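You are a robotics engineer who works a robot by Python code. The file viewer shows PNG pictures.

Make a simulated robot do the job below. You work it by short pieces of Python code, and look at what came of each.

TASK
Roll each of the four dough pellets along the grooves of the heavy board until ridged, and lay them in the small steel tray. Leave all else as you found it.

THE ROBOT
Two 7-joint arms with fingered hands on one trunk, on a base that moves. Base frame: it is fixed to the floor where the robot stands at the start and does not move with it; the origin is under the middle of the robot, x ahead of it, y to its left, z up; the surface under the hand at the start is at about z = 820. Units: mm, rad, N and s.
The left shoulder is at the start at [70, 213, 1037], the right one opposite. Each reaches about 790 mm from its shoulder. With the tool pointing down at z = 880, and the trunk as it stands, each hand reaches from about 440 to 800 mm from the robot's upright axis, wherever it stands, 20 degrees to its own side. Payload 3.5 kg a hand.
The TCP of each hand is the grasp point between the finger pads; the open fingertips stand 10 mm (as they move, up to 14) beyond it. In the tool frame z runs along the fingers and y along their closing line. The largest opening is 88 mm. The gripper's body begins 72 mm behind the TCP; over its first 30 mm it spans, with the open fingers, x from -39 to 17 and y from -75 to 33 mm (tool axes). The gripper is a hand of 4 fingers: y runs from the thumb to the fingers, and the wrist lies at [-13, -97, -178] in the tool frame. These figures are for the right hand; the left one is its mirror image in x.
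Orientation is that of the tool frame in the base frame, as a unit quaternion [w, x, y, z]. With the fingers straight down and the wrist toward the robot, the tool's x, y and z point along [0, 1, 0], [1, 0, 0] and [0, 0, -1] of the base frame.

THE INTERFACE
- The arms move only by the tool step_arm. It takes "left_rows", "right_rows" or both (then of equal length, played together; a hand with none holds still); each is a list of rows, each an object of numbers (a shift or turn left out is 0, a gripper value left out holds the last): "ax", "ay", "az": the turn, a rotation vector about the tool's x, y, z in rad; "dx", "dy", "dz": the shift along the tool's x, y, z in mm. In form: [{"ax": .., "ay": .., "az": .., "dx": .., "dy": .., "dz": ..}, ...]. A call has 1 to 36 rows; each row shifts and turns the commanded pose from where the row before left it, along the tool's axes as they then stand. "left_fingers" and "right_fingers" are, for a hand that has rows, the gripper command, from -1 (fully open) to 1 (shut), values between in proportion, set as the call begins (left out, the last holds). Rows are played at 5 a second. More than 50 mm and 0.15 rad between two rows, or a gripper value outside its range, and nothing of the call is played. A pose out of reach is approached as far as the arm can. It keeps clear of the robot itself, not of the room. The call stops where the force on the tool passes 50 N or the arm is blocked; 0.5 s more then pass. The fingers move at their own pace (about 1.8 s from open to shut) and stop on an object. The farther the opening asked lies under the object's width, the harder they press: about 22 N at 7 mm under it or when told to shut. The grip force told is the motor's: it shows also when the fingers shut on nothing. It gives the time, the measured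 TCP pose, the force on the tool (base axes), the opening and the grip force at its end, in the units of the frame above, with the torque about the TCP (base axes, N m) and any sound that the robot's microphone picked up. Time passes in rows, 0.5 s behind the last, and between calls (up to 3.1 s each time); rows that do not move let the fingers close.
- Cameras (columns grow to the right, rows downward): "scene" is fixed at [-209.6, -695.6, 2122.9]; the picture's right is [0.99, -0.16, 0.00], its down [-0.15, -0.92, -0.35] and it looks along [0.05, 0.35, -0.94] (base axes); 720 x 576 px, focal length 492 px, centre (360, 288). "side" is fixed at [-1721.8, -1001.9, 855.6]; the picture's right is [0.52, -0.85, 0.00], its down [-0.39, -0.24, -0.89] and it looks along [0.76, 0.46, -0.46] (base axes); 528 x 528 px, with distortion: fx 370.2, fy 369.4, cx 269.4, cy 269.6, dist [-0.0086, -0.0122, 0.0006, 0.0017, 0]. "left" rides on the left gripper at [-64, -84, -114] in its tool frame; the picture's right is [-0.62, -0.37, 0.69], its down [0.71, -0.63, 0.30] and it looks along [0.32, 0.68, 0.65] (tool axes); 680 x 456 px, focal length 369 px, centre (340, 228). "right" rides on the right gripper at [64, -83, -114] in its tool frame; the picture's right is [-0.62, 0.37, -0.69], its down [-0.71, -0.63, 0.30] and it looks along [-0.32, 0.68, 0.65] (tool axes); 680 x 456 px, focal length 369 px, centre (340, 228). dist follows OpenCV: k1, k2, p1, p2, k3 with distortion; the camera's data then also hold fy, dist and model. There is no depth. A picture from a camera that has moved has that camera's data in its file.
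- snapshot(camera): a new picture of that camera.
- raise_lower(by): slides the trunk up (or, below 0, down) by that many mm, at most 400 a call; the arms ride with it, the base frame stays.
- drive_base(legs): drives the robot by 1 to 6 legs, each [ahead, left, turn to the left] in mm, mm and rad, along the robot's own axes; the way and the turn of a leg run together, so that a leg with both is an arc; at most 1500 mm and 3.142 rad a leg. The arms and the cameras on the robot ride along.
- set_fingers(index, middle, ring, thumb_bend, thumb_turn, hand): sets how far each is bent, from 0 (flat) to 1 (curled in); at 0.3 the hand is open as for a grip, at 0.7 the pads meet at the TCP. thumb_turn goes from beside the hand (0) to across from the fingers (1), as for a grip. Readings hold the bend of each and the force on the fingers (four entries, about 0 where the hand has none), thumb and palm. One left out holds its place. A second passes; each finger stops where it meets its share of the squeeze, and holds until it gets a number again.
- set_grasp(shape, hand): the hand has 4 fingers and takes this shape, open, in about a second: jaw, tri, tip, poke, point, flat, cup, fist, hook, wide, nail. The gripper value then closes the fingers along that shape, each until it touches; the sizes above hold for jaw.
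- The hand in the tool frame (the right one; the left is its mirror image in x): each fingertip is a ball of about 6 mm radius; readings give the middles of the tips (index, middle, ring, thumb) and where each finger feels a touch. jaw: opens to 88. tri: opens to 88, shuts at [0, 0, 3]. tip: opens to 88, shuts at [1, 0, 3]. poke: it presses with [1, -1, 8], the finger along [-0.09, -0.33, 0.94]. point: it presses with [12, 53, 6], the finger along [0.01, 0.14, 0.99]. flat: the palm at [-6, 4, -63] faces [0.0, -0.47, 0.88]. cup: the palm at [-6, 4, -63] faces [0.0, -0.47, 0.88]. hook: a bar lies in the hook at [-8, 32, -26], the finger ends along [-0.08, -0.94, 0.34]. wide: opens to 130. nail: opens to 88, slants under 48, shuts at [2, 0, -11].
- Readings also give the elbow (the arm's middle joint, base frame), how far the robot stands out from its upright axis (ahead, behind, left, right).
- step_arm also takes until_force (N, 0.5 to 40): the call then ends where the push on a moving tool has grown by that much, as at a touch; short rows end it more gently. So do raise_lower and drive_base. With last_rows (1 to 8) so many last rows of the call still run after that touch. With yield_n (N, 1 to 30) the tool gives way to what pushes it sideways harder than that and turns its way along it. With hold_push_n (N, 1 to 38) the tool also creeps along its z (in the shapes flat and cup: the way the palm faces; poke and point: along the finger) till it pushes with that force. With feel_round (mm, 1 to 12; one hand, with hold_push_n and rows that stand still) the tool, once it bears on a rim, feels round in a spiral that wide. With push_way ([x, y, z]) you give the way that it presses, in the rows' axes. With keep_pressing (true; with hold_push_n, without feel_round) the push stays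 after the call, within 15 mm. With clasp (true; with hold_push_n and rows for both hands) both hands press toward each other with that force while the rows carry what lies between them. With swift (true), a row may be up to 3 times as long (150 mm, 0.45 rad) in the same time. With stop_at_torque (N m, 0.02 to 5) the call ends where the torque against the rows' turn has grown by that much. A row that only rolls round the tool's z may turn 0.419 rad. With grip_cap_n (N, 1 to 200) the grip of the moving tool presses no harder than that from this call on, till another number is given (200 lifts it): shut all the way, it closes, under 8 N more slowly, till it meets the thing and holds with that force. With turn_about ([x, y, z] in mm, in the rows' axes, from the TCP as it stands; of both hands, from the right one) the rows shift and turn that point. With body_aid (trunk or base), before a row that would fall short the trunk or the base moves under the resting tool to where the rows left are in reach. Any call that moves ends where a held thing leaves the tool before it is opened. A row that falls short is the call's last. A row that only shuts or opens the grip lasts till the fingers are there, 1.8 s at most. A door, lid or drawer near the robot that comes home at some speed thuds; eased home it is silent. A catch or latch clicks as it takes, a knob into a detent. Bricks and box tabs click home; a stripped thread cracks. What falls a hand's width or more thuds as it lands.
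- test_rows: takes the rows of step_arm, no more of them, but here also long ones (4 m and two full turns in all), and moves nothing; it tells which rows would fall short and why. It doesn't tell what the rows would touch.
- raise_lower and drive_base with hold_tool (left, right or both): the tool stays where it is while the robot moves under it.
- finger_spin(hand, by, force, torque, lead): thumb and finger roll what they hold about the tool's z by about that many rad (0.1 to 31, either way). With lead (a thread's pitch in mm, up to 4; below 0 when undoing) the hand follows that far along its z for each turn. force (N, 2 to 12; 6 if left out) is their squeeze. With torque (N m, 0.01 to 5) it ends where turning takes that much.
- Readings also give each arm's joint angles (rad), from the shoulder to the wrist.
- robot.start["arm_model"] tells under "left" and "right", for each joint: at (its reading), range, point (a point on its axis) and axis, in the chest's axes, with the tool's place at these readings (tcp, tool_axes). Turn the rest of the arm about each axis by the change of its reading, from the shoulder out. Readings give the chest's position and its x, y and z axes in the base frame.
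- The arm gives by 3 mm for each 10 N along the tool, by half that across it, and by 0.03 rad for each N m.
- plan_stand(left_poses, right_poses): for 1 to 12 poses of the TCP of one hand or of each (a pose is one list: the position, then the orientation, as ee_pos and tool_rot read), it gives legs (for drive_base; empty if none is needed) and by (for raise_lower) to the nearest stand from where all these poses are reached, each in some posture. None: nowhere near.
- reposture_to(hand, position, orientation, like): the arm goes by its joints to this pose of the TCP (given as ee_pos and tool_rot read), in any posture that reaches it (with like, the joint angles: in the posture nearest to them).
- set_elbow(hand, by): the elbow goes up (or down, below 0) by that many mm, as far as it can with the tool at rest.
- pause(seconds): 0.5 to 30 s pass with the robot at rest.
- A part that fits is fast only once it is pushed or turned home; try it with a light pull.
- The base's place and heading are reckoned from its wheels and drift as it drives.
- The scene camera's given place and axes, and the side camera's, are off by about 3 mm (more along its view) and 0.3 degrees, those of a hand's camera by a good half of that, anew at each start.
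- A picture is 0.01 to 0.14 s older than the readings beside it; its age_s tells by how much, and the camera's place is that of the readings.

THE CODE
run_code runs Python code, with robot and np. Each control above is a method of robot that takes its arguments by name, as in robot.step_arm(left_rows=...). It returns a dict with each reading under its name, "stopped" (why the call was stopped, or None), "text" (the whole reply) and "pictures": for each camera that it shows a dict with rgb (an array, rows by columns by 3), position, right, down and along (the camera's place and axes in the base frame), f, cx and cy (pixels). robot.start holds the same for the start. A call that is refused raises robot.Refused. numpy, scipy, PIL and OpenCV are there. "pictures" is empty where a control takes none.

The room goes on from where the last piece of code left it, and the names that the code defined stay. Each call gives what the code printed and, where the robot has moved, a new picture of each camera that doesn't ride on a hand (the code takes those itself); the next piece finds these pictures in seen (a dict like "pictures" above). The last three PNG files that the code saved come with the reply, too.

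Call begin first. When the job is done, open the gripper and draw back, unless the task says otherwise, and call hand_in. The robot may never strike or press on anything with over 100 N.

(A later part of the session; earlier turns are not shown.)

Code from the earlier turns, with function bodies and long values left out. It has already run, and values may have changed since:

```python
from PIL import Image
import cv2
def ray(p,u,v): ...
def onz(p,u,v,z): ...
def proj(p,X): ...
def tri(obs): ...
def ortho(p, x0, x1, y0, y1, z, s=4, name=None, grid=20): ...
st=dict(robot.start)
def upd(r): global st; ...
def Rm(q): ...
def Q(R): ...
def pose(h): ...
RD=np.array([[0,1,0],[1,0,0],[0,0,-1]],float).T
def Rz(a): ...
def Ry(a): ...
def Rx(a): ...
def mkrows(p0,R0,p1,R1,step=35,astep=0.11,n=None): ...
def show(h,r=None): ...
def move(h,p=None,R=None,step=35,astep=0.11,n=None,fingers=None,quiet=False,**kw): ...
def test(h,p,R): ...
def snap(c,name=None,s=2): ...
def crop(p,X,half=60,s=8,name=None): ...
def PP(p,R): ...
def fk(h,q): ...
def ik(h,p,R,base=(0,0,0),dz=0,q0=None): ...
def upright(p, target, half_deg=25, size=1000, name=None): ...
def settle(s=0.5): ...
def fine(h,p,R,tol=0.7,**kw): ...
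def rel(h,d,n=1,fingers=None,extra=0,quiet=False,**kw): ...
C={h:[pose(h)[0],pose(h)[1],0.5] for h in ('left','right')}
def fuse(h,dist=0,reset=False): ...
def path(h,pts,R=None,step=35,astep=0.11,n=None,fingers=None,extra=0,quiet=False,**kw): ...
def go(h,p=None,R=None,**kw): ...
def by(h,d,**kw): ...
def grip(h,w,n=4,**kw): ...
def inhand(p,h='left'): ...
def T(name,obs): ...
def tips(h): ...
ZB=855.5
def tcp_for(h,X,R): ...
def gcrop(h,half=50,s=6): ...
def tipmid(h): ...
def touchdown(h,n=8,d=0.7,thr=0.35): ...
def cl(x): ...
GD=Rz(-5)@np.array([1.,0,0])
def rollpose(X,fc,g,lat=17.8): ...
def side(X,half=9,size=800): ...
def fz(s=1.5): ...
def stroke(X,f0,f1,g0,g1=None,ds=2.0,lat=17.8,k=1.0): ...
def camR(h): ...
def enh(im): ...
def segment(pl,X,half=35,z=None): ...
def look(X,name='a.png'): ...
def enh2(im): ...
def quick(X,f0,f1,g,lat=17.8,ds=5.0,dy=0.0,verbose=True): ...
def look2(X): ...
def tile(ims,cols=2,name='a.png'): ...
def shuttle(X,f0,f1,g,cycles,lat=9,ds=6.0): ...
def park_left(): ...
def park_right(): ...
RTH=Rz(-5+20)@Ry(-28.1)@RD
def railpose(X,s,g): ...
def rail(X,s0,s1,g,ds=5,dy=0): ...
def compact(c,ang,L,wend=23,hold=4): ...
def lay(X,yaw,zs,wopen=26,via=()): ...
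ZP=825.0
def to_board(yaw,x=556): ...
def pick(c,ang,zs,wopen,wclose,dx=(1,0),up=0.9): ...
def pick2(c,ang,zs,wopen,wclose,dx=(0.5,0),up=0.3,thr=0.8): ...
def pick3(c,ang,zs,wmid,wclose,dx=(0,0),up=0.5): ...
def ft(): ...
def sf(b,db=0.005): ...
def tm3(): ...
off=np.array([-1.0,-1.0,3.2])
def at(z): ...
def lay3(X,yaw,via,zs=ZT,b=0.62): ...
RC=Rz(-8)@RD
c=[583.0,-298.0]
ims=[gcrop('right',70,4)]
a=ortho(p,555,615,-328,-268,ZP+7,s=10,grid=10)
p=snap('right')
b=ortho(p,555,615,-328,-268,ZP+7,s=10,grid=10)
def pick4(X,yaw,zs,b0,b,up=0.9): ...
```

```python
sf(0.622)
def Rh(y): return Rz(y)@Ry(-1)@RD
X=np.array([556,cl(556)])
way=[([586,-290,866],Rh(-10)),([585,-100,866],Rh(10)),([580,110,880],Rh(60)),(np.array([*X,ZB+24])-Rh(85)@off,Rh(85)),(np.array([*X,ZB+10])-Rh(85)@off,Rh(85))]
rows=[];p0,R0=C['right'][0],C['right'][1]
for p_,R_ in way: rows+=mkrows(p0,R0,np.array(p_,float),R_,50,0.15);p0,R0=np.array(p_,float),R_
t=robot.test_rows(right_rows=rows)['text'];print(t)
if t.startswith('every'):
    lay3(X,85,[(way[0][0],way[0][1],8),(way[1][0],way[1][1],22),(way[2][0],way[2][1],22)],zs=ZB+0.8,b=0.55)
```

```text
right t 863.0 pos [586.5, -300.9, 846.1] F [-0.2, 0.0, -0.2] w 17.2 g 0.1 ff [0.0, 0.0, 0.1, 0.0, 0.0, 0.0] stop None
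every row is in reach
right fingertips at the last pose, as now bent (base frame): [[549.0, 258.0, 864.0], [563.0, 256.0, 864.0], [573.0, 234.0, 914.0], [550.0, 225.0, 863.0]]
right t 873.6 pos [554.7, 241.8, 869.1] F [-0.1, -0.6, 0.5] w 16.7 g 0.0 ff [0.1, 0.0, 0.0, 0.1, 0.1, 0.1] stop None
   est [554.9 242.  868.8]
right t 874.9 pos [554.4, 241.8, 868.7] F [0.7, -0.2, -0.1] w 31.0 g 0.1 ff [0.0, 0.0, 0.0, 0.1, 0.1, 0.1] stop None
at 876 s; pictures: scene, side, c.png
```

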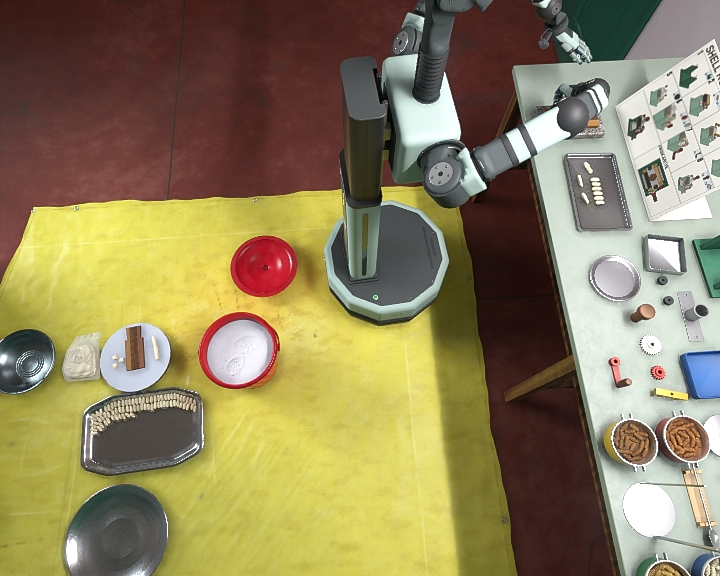

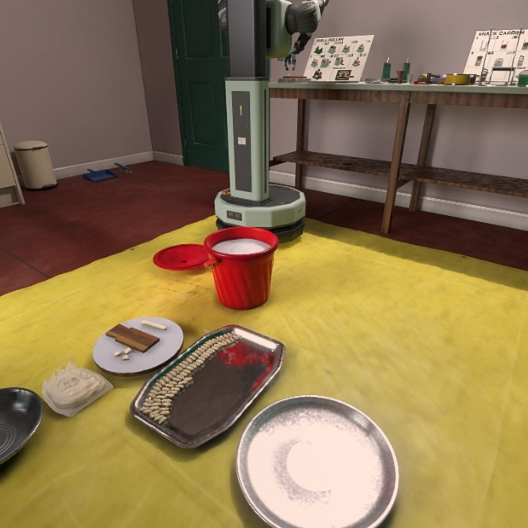

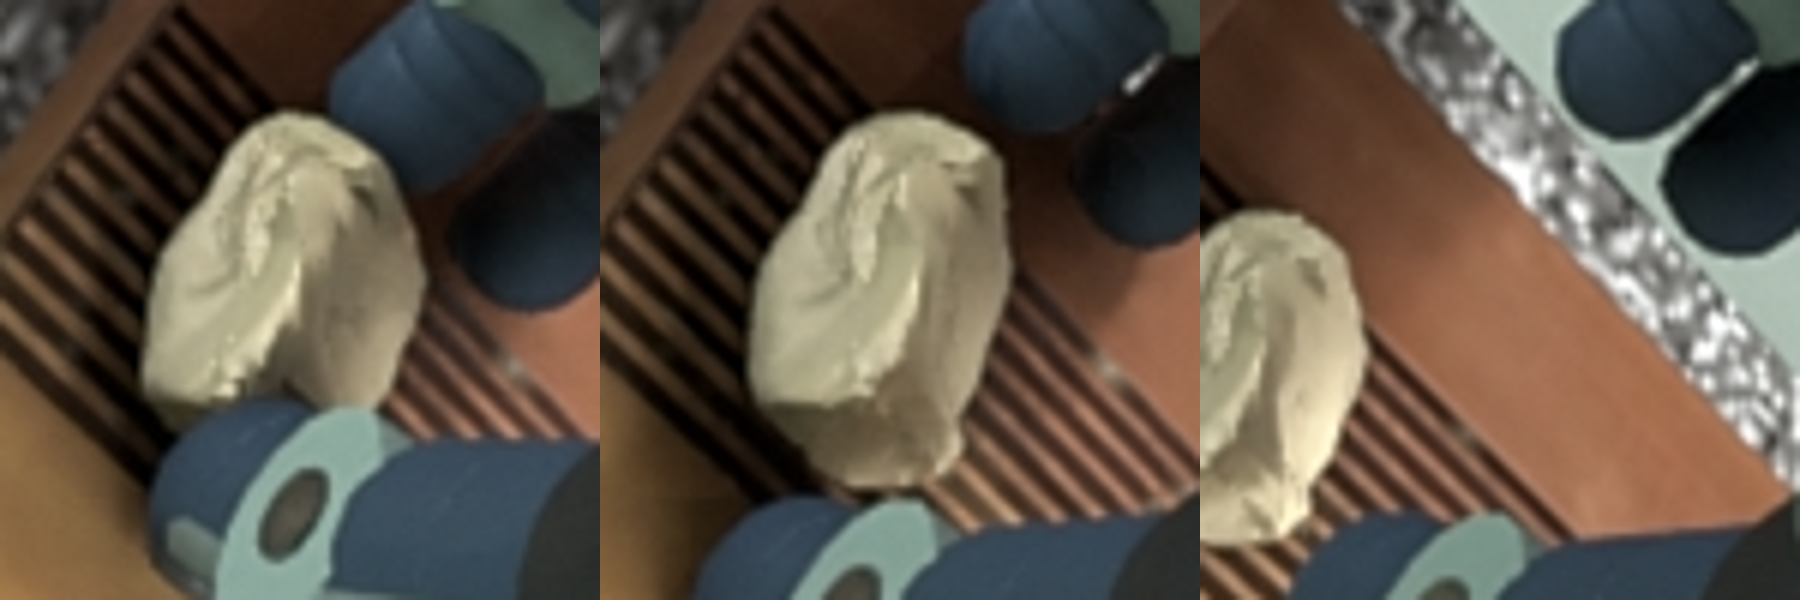

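```python
park_right()
go('left',[580,290,920],Rz(-15)@RD,quiet=True)
res,pl,ps=look([554,241])
```

```text
pellet c [551.3 242.5] off centre line 1.1 axis 95.0 L 26.4 W 20.3
at 881 s; pictures: scene, side, a.png
```

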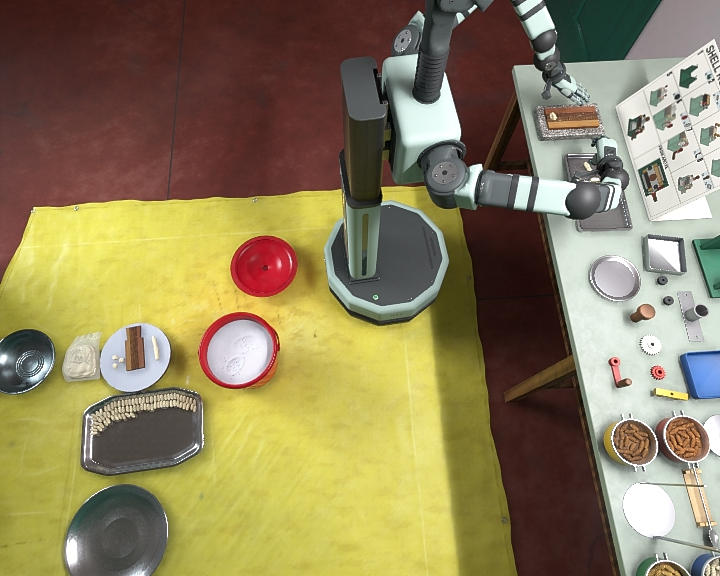

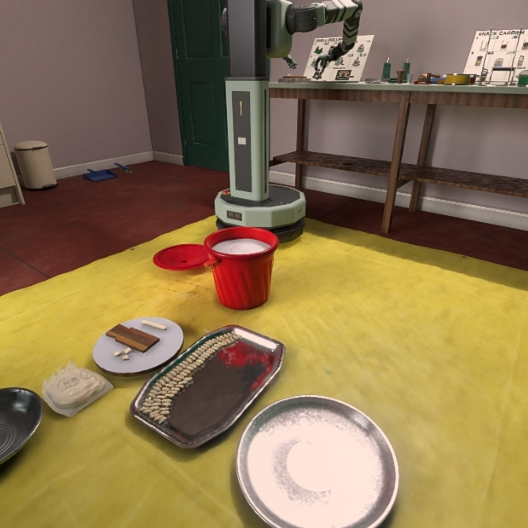

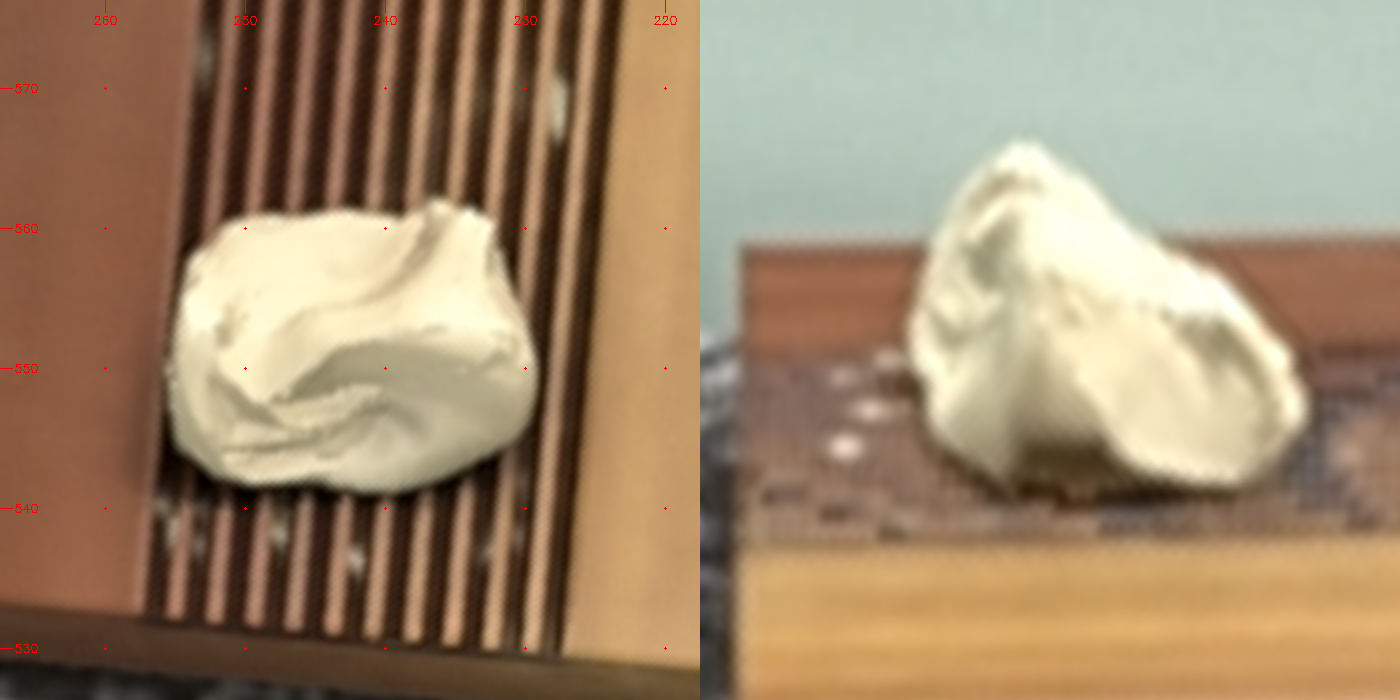

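```python
X=rail(res[0],80,8,10,ds=4,dy=-1.0)
res,pl,ps=look(X)
```

```text
F [0.1, -0.1, 0.3] [0.0, 0.1, 0.0, 0.0, 0.0, 0.0] [-0.6  0.3  1.2] None
pellet c [624.6 234.5] off centre line -0.6 axis 85.8 L 30.9 W 19.6
at 891 s; pictures: scene, side, a.png
```

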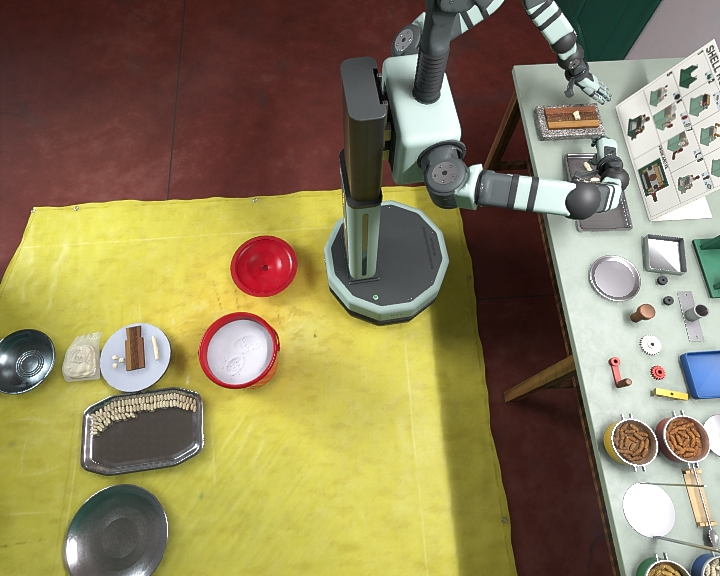

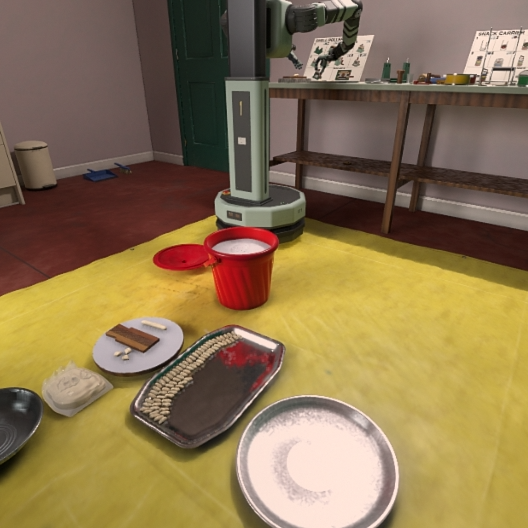

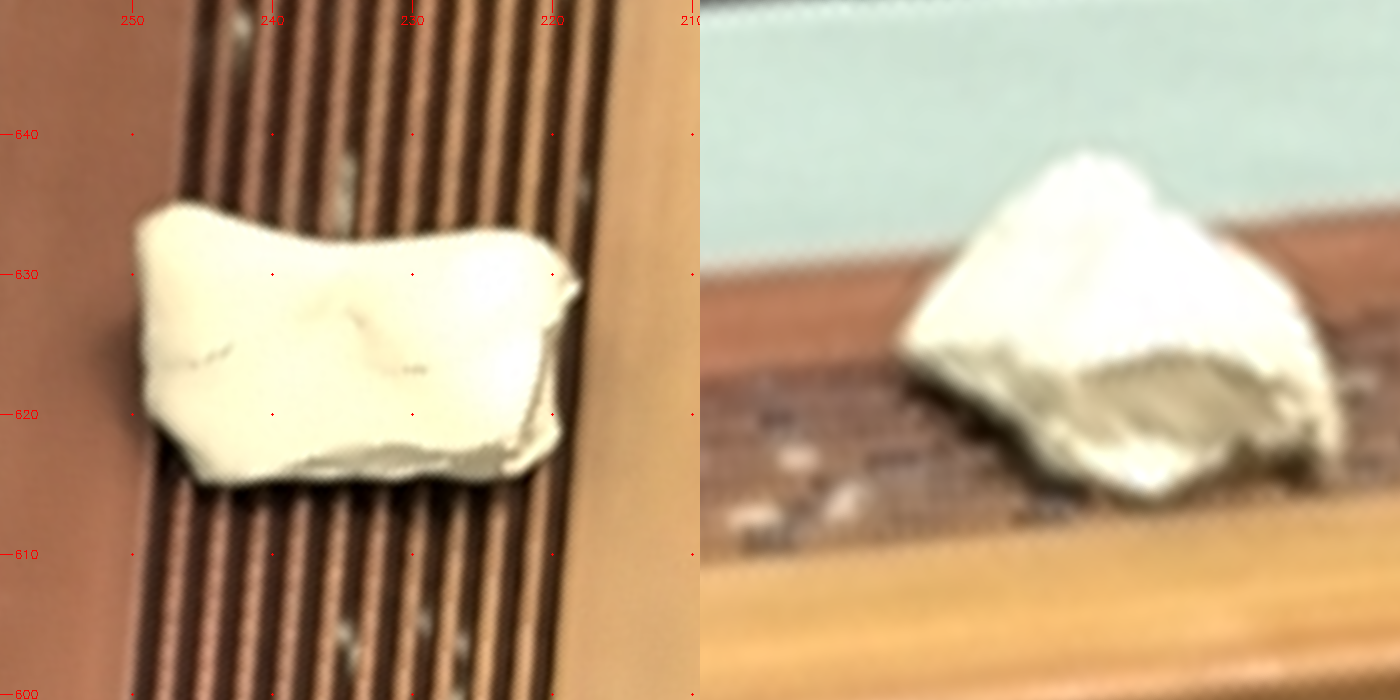

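```python
X=rail(res[0],8,74,8.7,ds=5,dy=0.5)
res,pl,ps=look(X)
```

```text
F [-0.3, 0.5, 1.2] [0.0, 0.0, 0.0, 0.0, 0.0, 0.1] [-0.4 -0.8  0.9] None
pellet c [554.6 239.8] off centre line -1.4 axis 88.2 L 35.9 W 15.8
at 900 s; pictures: scene, side, a.png
```

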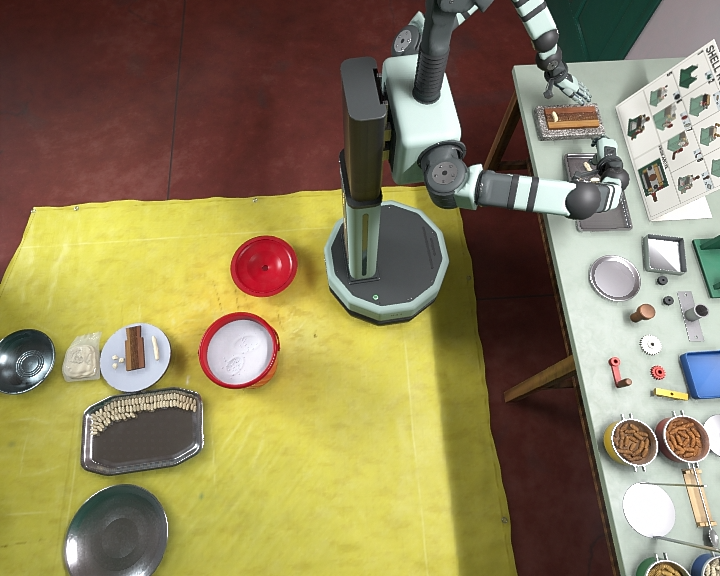

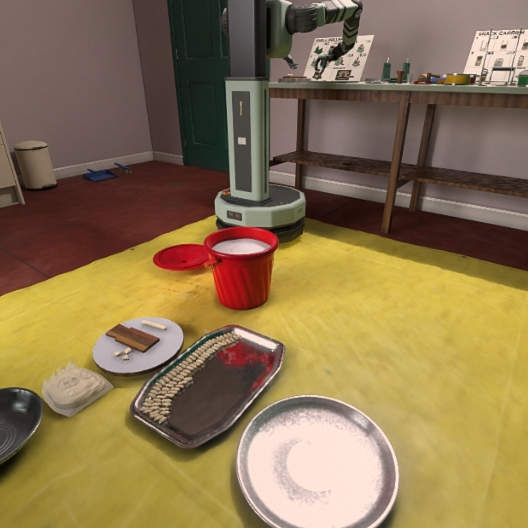

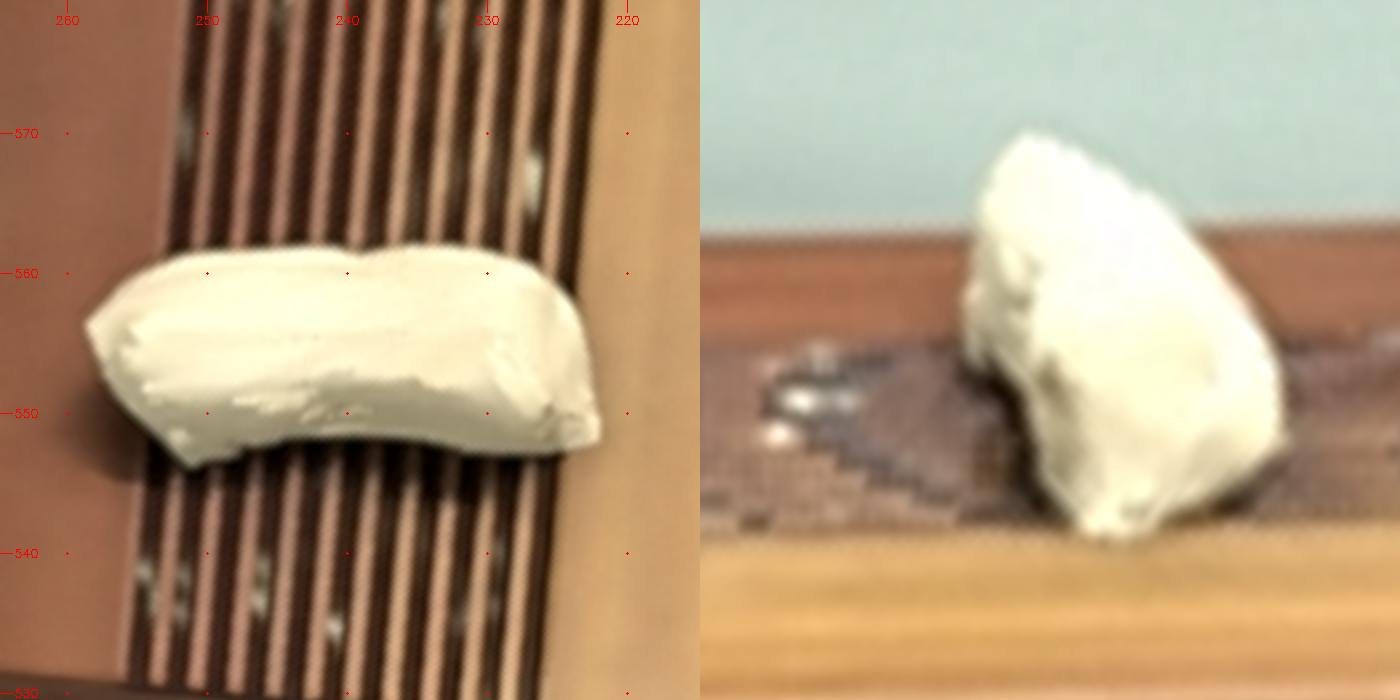

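```python
def rail_var(X,segs,g,dy=0):
    X=np.array(X,float);s0=segs[0][0];sE=segs[-1][1]
    go('left',railpose(X,s0,45),RTH,quiet=True)
    go('left',railpose(X,s0,22),RTH,step=10,extra=2,quiet=True)
    pts=[railpose(X,s0,g+6),railpose(X,s0,g+1)]
    for a,b,ds in segs:
        n=int(np.ceil(abs(b-a)/ds))
        for i in range(1,n+1):
            s=a+(b-a)*i/n;t=(s-s0)/(sE-s0);Xi=X+GD[:2]*(s0-s);pts.append(railpose(Xi+[0,2*dy*t],s,g))
    r=path('left',pts,RTH,n=1,quiet=True)
    print('F',st['left_wrist_force'],st['left_finger forces'],(np.array(st['left_ee_pos'])-pts[-1]).round(1),r['stopped'])
    by('left',[0,0,32],step=12,quiet=True)
    return Xi+[0,dy]
X=rail_var(res[0],[(80,32,5),(32,8,0.4)],9.3,dy=1.0)
res,pl,ps=look(X)
c=res[0];acc=0
for i in range(4):
    pl=snap('left');acc=acc+ortho(pl,c[0]-14,c[0]+14,c[1]-25,c[1]+25,ZB+6.5,s=20,grid=0).astype(float)
acc/=4
g=acc[...,2];hp=g-cv2.GaussianBlur(g,(0,0),sigmaX=30,sigmaY=0.1)
Image.fromarray(np.vstack([acc.astype(np.uint8),np.dstack([np.clip(128+hp*8,0,255).astype(np.uint8)]*3)])).save('b.png')
```

```text
F [0.1, 0.4, 1.2] [0.1, 0.1, 0.0, 0.0, 0.0, 0.0] [ 3.5 -2.5 -0.9] None
pellet c [633.9 234.4] off centre line 0.1 axis 80.3 L 41.1 W 16.9
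at 921 s; pictures: scene, side, a.png, b.png
```

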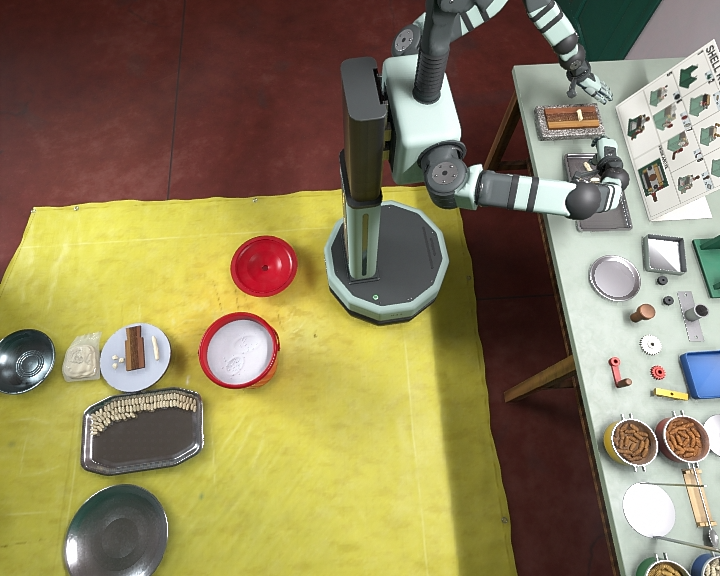

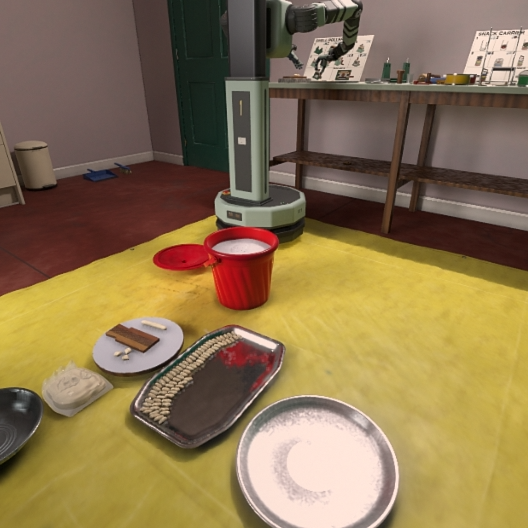

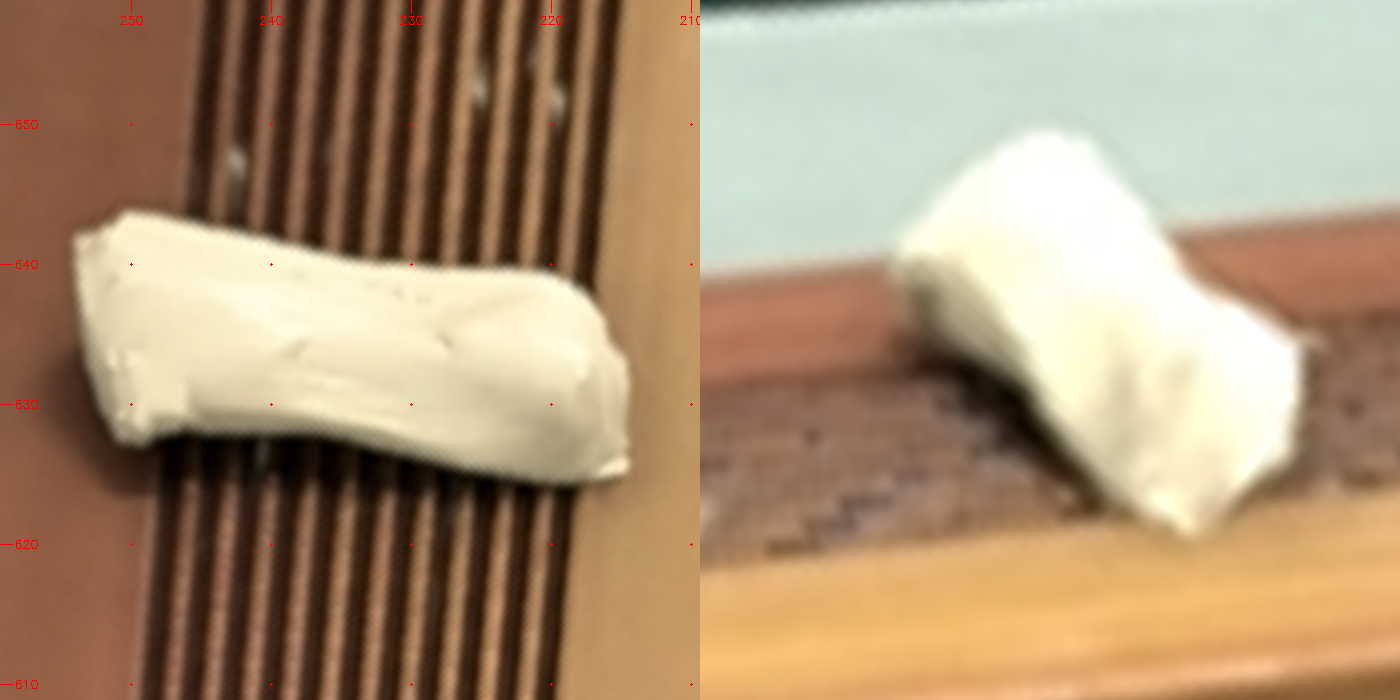

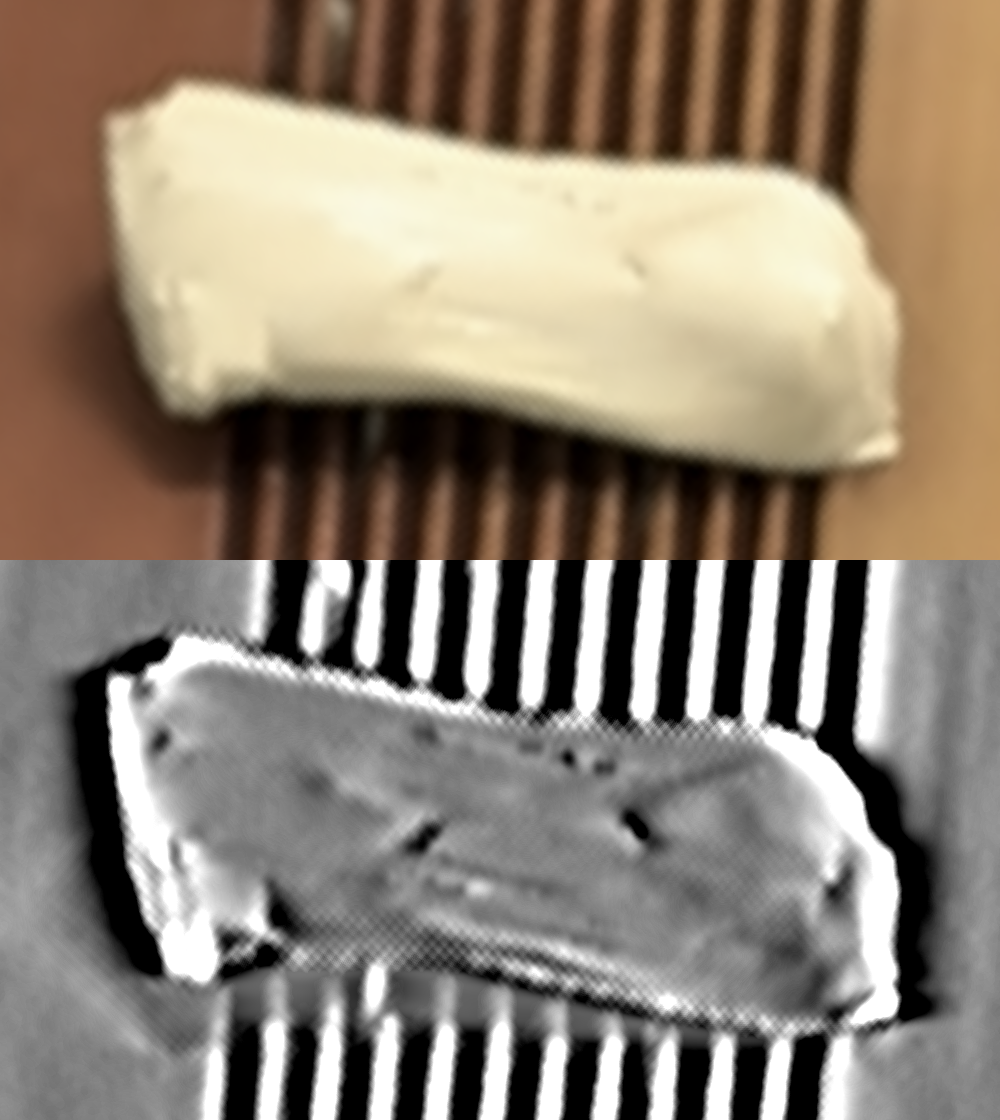

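```python
X=rail(res[0],8,74,9.3,ds=8,dy=0)
res,pl,ps=look(X)
```

```text
F [0.2, -1.1, 0.0] [0.1, 0.1, 0.1, 0.0, 0.0, 0.0] [0.1 0.2 1.2] None
pellet c [565.8 240.4] off centre line 0.2 axis 92.4 L 40.7 W 16.1
at 929 s; pictures: scene, side, a.png
```

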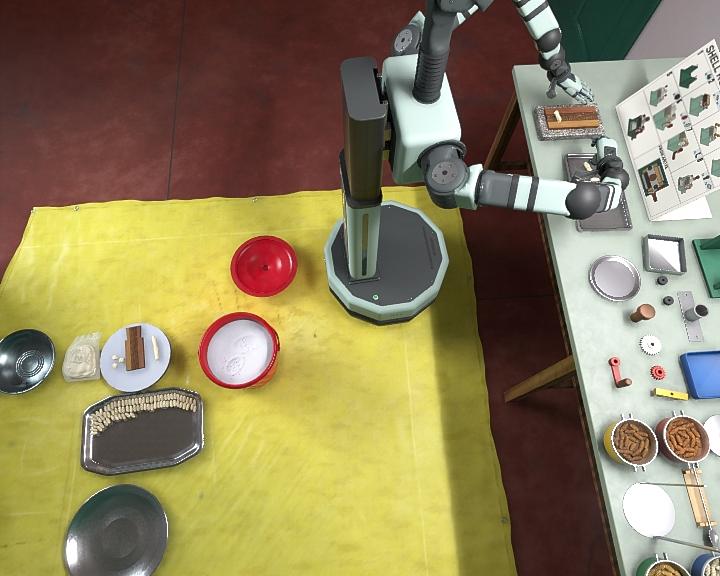

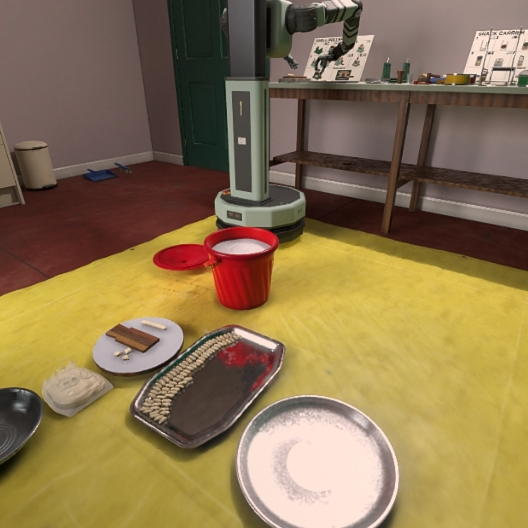

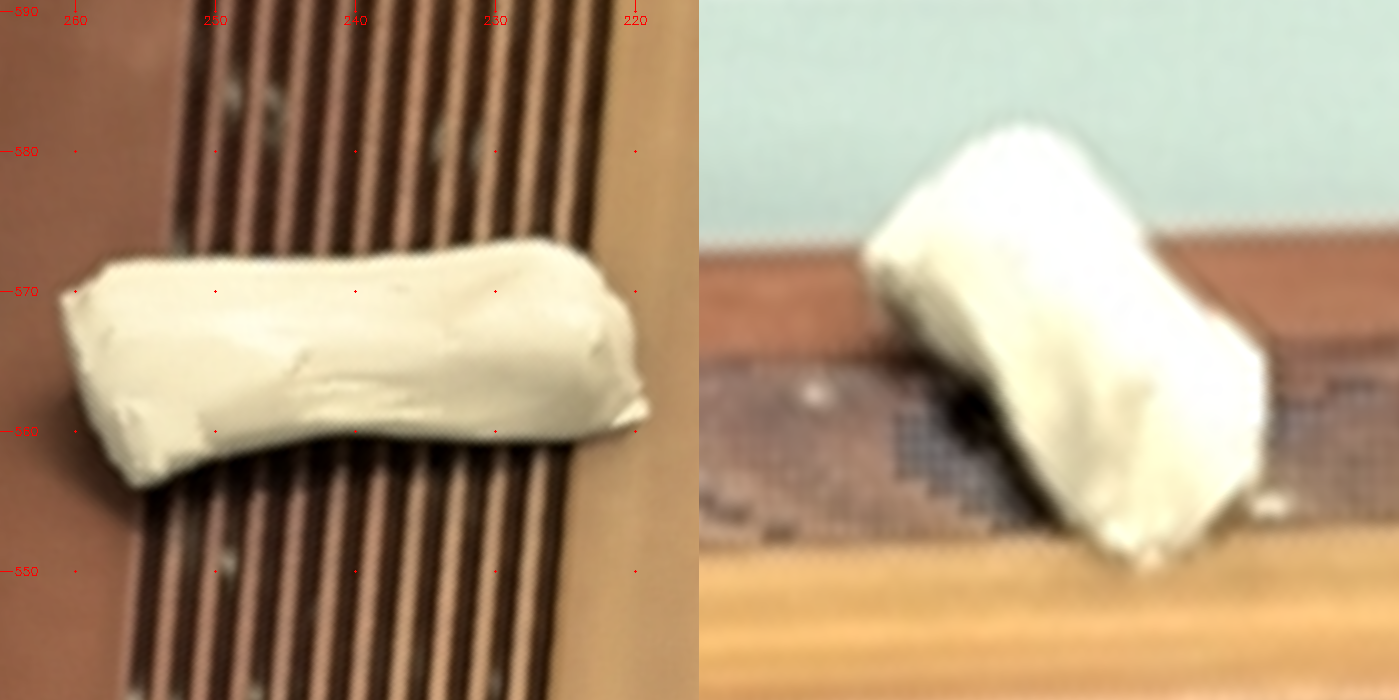

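```python
ims=[ortho(pl,res[0][0]-14,res[0][0]+14,res[0][1]-25,res[0][1]+25,ZB+6.5,s=12,grid=10)]
for k in range(3):
    X=rail(res[0],60,49,10,ds=3,dy=0)
    res,pl,ps=look(X,'x.png')
    ims.append(ortho(pl,res[0][0]-14,res[0][0]+14,res[0][1]-25,res[0][1]+25,ZB+6.5,s=12,grid=10))
tile([Image.fromarray(i) for i in ims],2,'c.png')
```

```text
F [-0.1, 0.1, 0.9] [0.0, 0.0, 0.1, 0.0, 0.1, 0.0] [ 0.4 -0.3  2.2] None
pellet c [573.7 238. ] off centre line -1.5 axis 95.4 L 38.7 W 14.7
F [0.6, 0.1, -0.6] [0.0, 0.1, 0.0, 0.0, 0.0, 0.1] [-0.5  0.6  0.3] None
pellet c [587.5 239.3] off centre line 1.0 axis 94.0 L 39.5 W 16.4
F [0.2, 0.1, 0.5] [0.0, 0.0, 0.1, 0.0, 0.0, 0.1] [ 1.3 -0.2 -0.6] None
pellet c [595.5 237.2] off centre line -0.4 axis 92.7 L 40.1 W 14.5
at 951 s; pictures: scene, side, x.png, c.png
```

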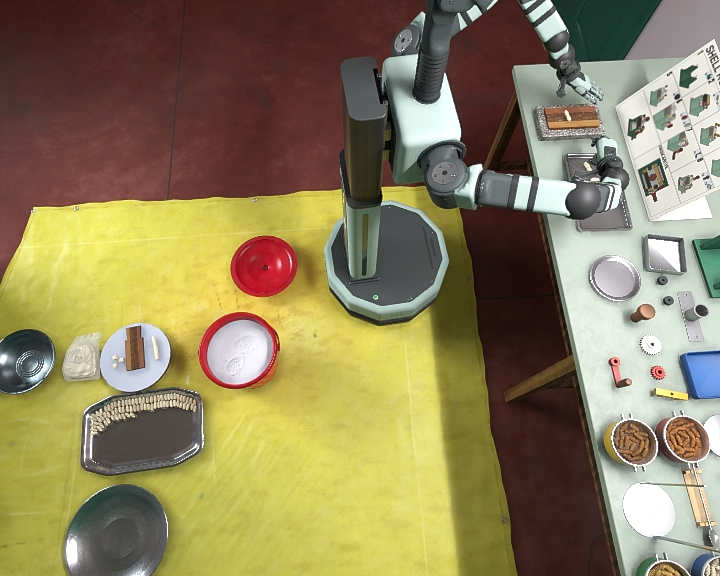

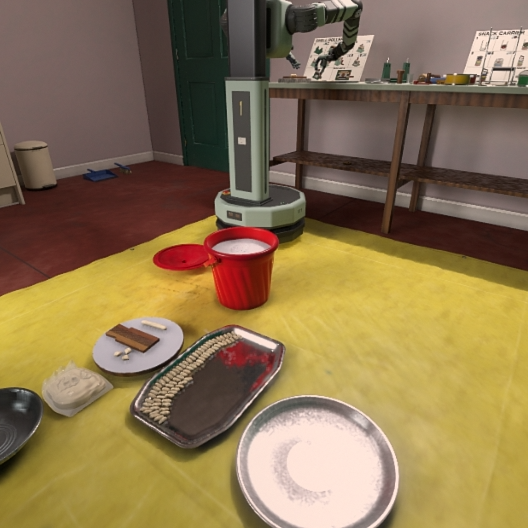

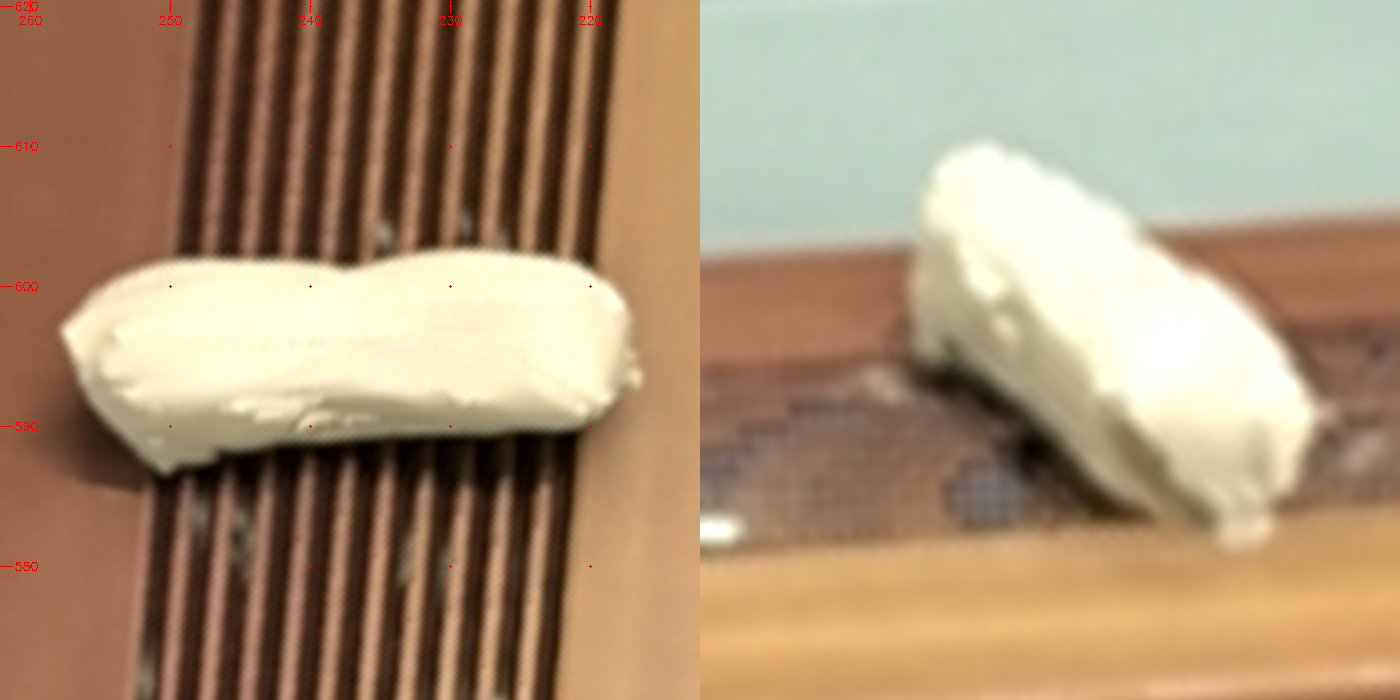

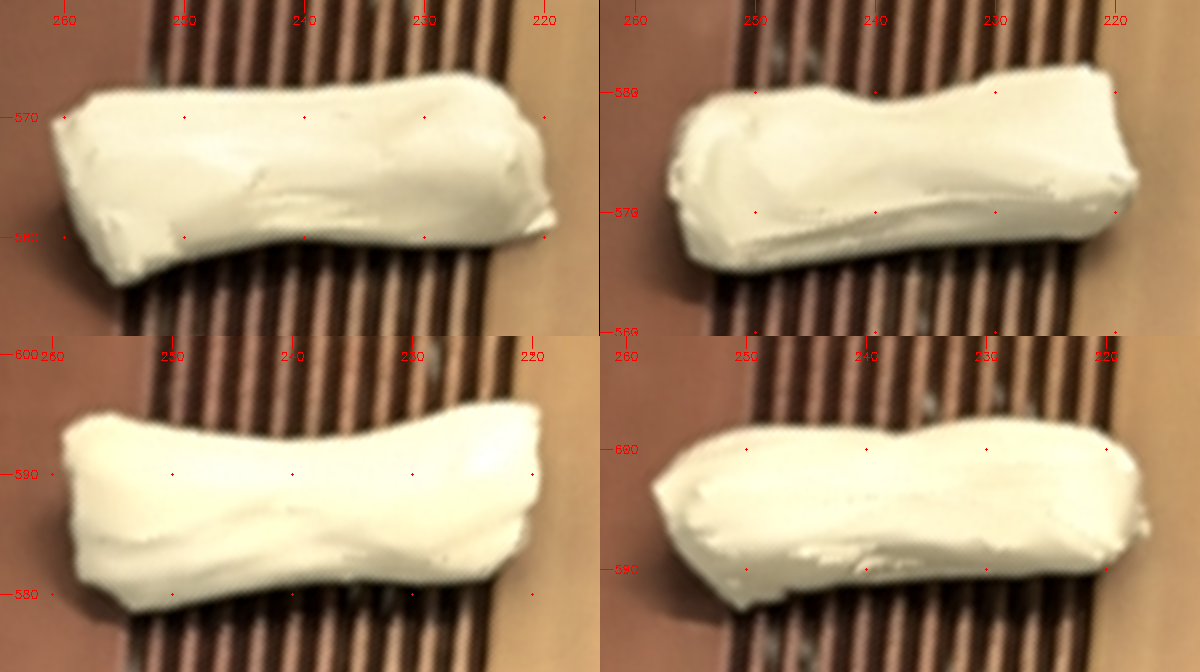

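```python
park_left()
go('right',[600,120,920],Rz(60)@RD,quiet=True)
go('right',[585,150,920],Rz(0)@RD,quiet=True)
sf(0.595)
go('right',[595,222,902],Rz(3)@RD,extra=2,quiet=True)
p=snap('right');rs=segment(p,res[0])
r=pick4(rs[0]+[-0.3,1.0],rs[1]-90,ZB+0.7,0.65,0.672)
```

```text
right t 957.5 pos [587.1, 148.4, 918.5] F [0.0, -0.7, -0.3] w 22.7 g 0.1 ff [0.1, 0.0, 0.0, 0.0, 0.0, 0.0] stop None
pellet c [598. 236.] off centre line -1.4 axis 94.3 L 39.6 W 14.5
touch [865.84 865.53 914.6  864.32] [0.0, 0.0, 0.0, 0.0, 1.2, 0.0] 3
right t 966.2 pos [598.9, 237.7, 867.3] F [0.3, -0.2, -0.9] w 10.6 g 0.0 ff [0.0, 0.0, 0.1, 0.0, 0.0, 0.0] stop None
right t 967.0 pos [598.9, 237.6, 867.3] F [0.2, 0.1, 0.5] w 6.5 g 0.0 ff [0.1, 0.0, 0.0, 0.0, 0.0, 0.0] stop None
fingers [0.67, 0.67, 0.95, 0.64, 1.0] [[4.9, 8.7, 2.5], [-9.4, 10.0, 2.8], [-21.2, -5.4, -46.8], [1.6, -12.0, 1.9]] [('right_gripper_width', 6.5)]
[866.24 865.94 915.25 866.48]
right t 968.3 pos [597.7, 237.6, 880.1] F [-0.9, -0.4, -0.1] w 6.0 g 0.0 ff [0.0, 0.0, 0.1, 0.0, 0.1, 0.0] stop None
   est [598.8 237.6 878.8]
at 968 s; pictures: scene, side, c.png
```

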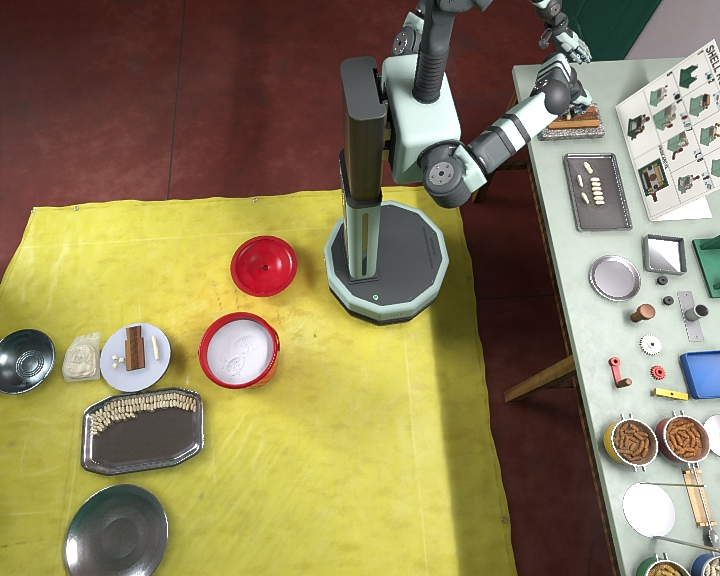

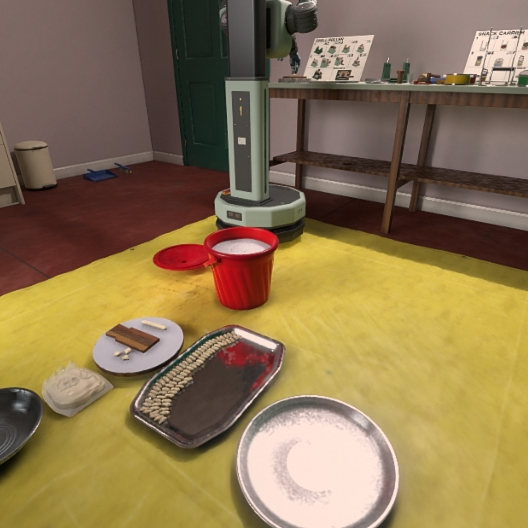

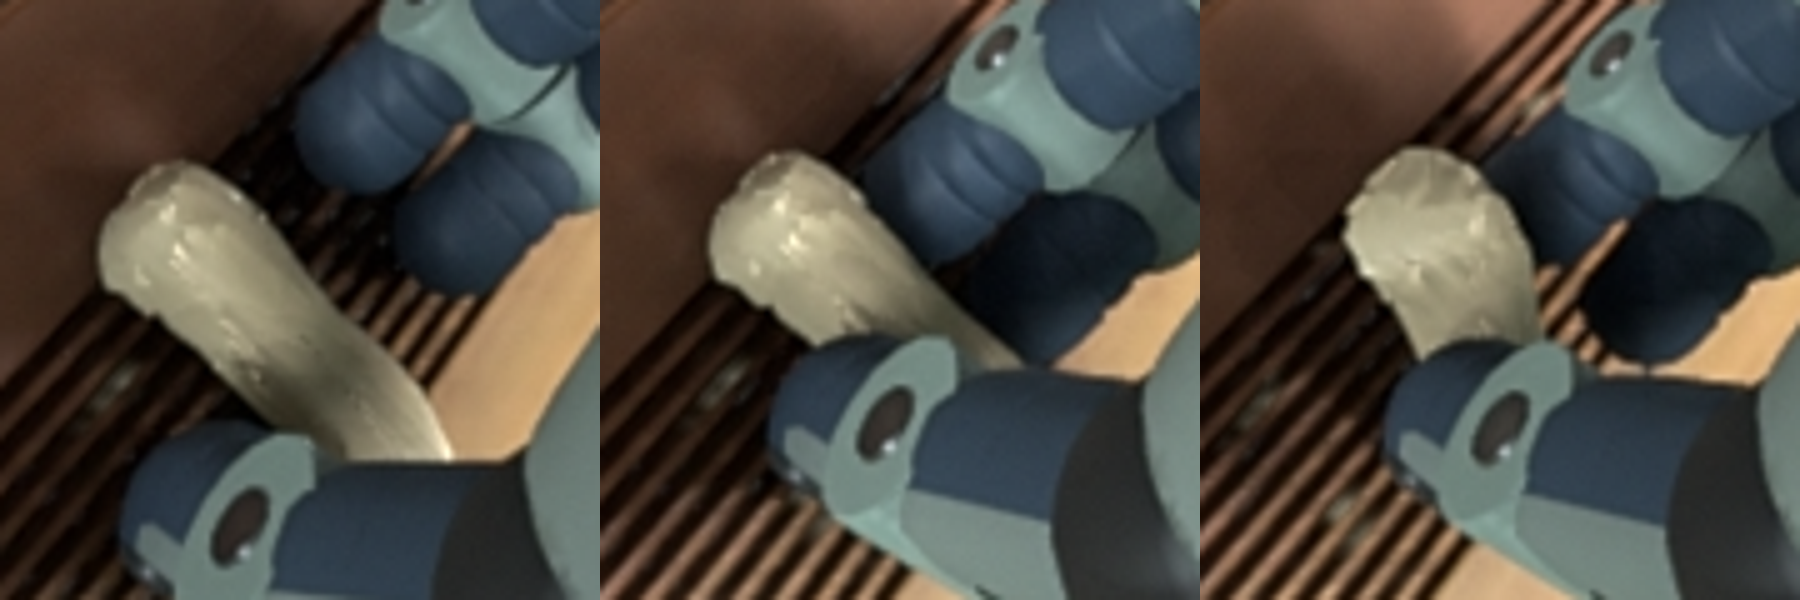

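```python
by('right',[0,0,-9.5],step=2,extra=1)
sf(0.595)
by('right',[0,0,26],step=6,quiet=True)
go('right',[597,222,902],Rz(3)@RD,extra=2,quiet=True)
p=snap('right');rs=segment(p,[597,237])
Image.fromarray(ortho(p,575,620,205,268,ZB+6.5,s=14,grid=10)).save('b.png');ft()
```

```text
right t 969.6 pos [599.0, 236.8, 868.5] F [-0.1, -0.4, -1.0] w 5.9 g 0.0 ff [0.0, 0.0, 0.0, 0.1, 0.1, 0.1] stop None
   est [598.8 237.5 869.2]
right t 970.9 pos [598.9, 236.7, 868.5] F [0.2, -0.3, -0.5] w 18.4 g 0.1 ff [0.1, 0.0, 0.1, 0.0, 0.0, 0.1] stop None
pellet c [596.2 236.1] off centre line -1.4 axis 98.4 L 38.8 W 13.9
fingers [0.59, 0.59, 0.95, 0.58, 1.0] [[5.0, 18.4, 4.0], [-9.1, 18.5, 2.7], [-21.2, -5.4, -46.8], [1.1, -17.9, 2.1]] [('right_gripper_width', 21.4)]
at 973 s; pictures: scene, side, b.png
```

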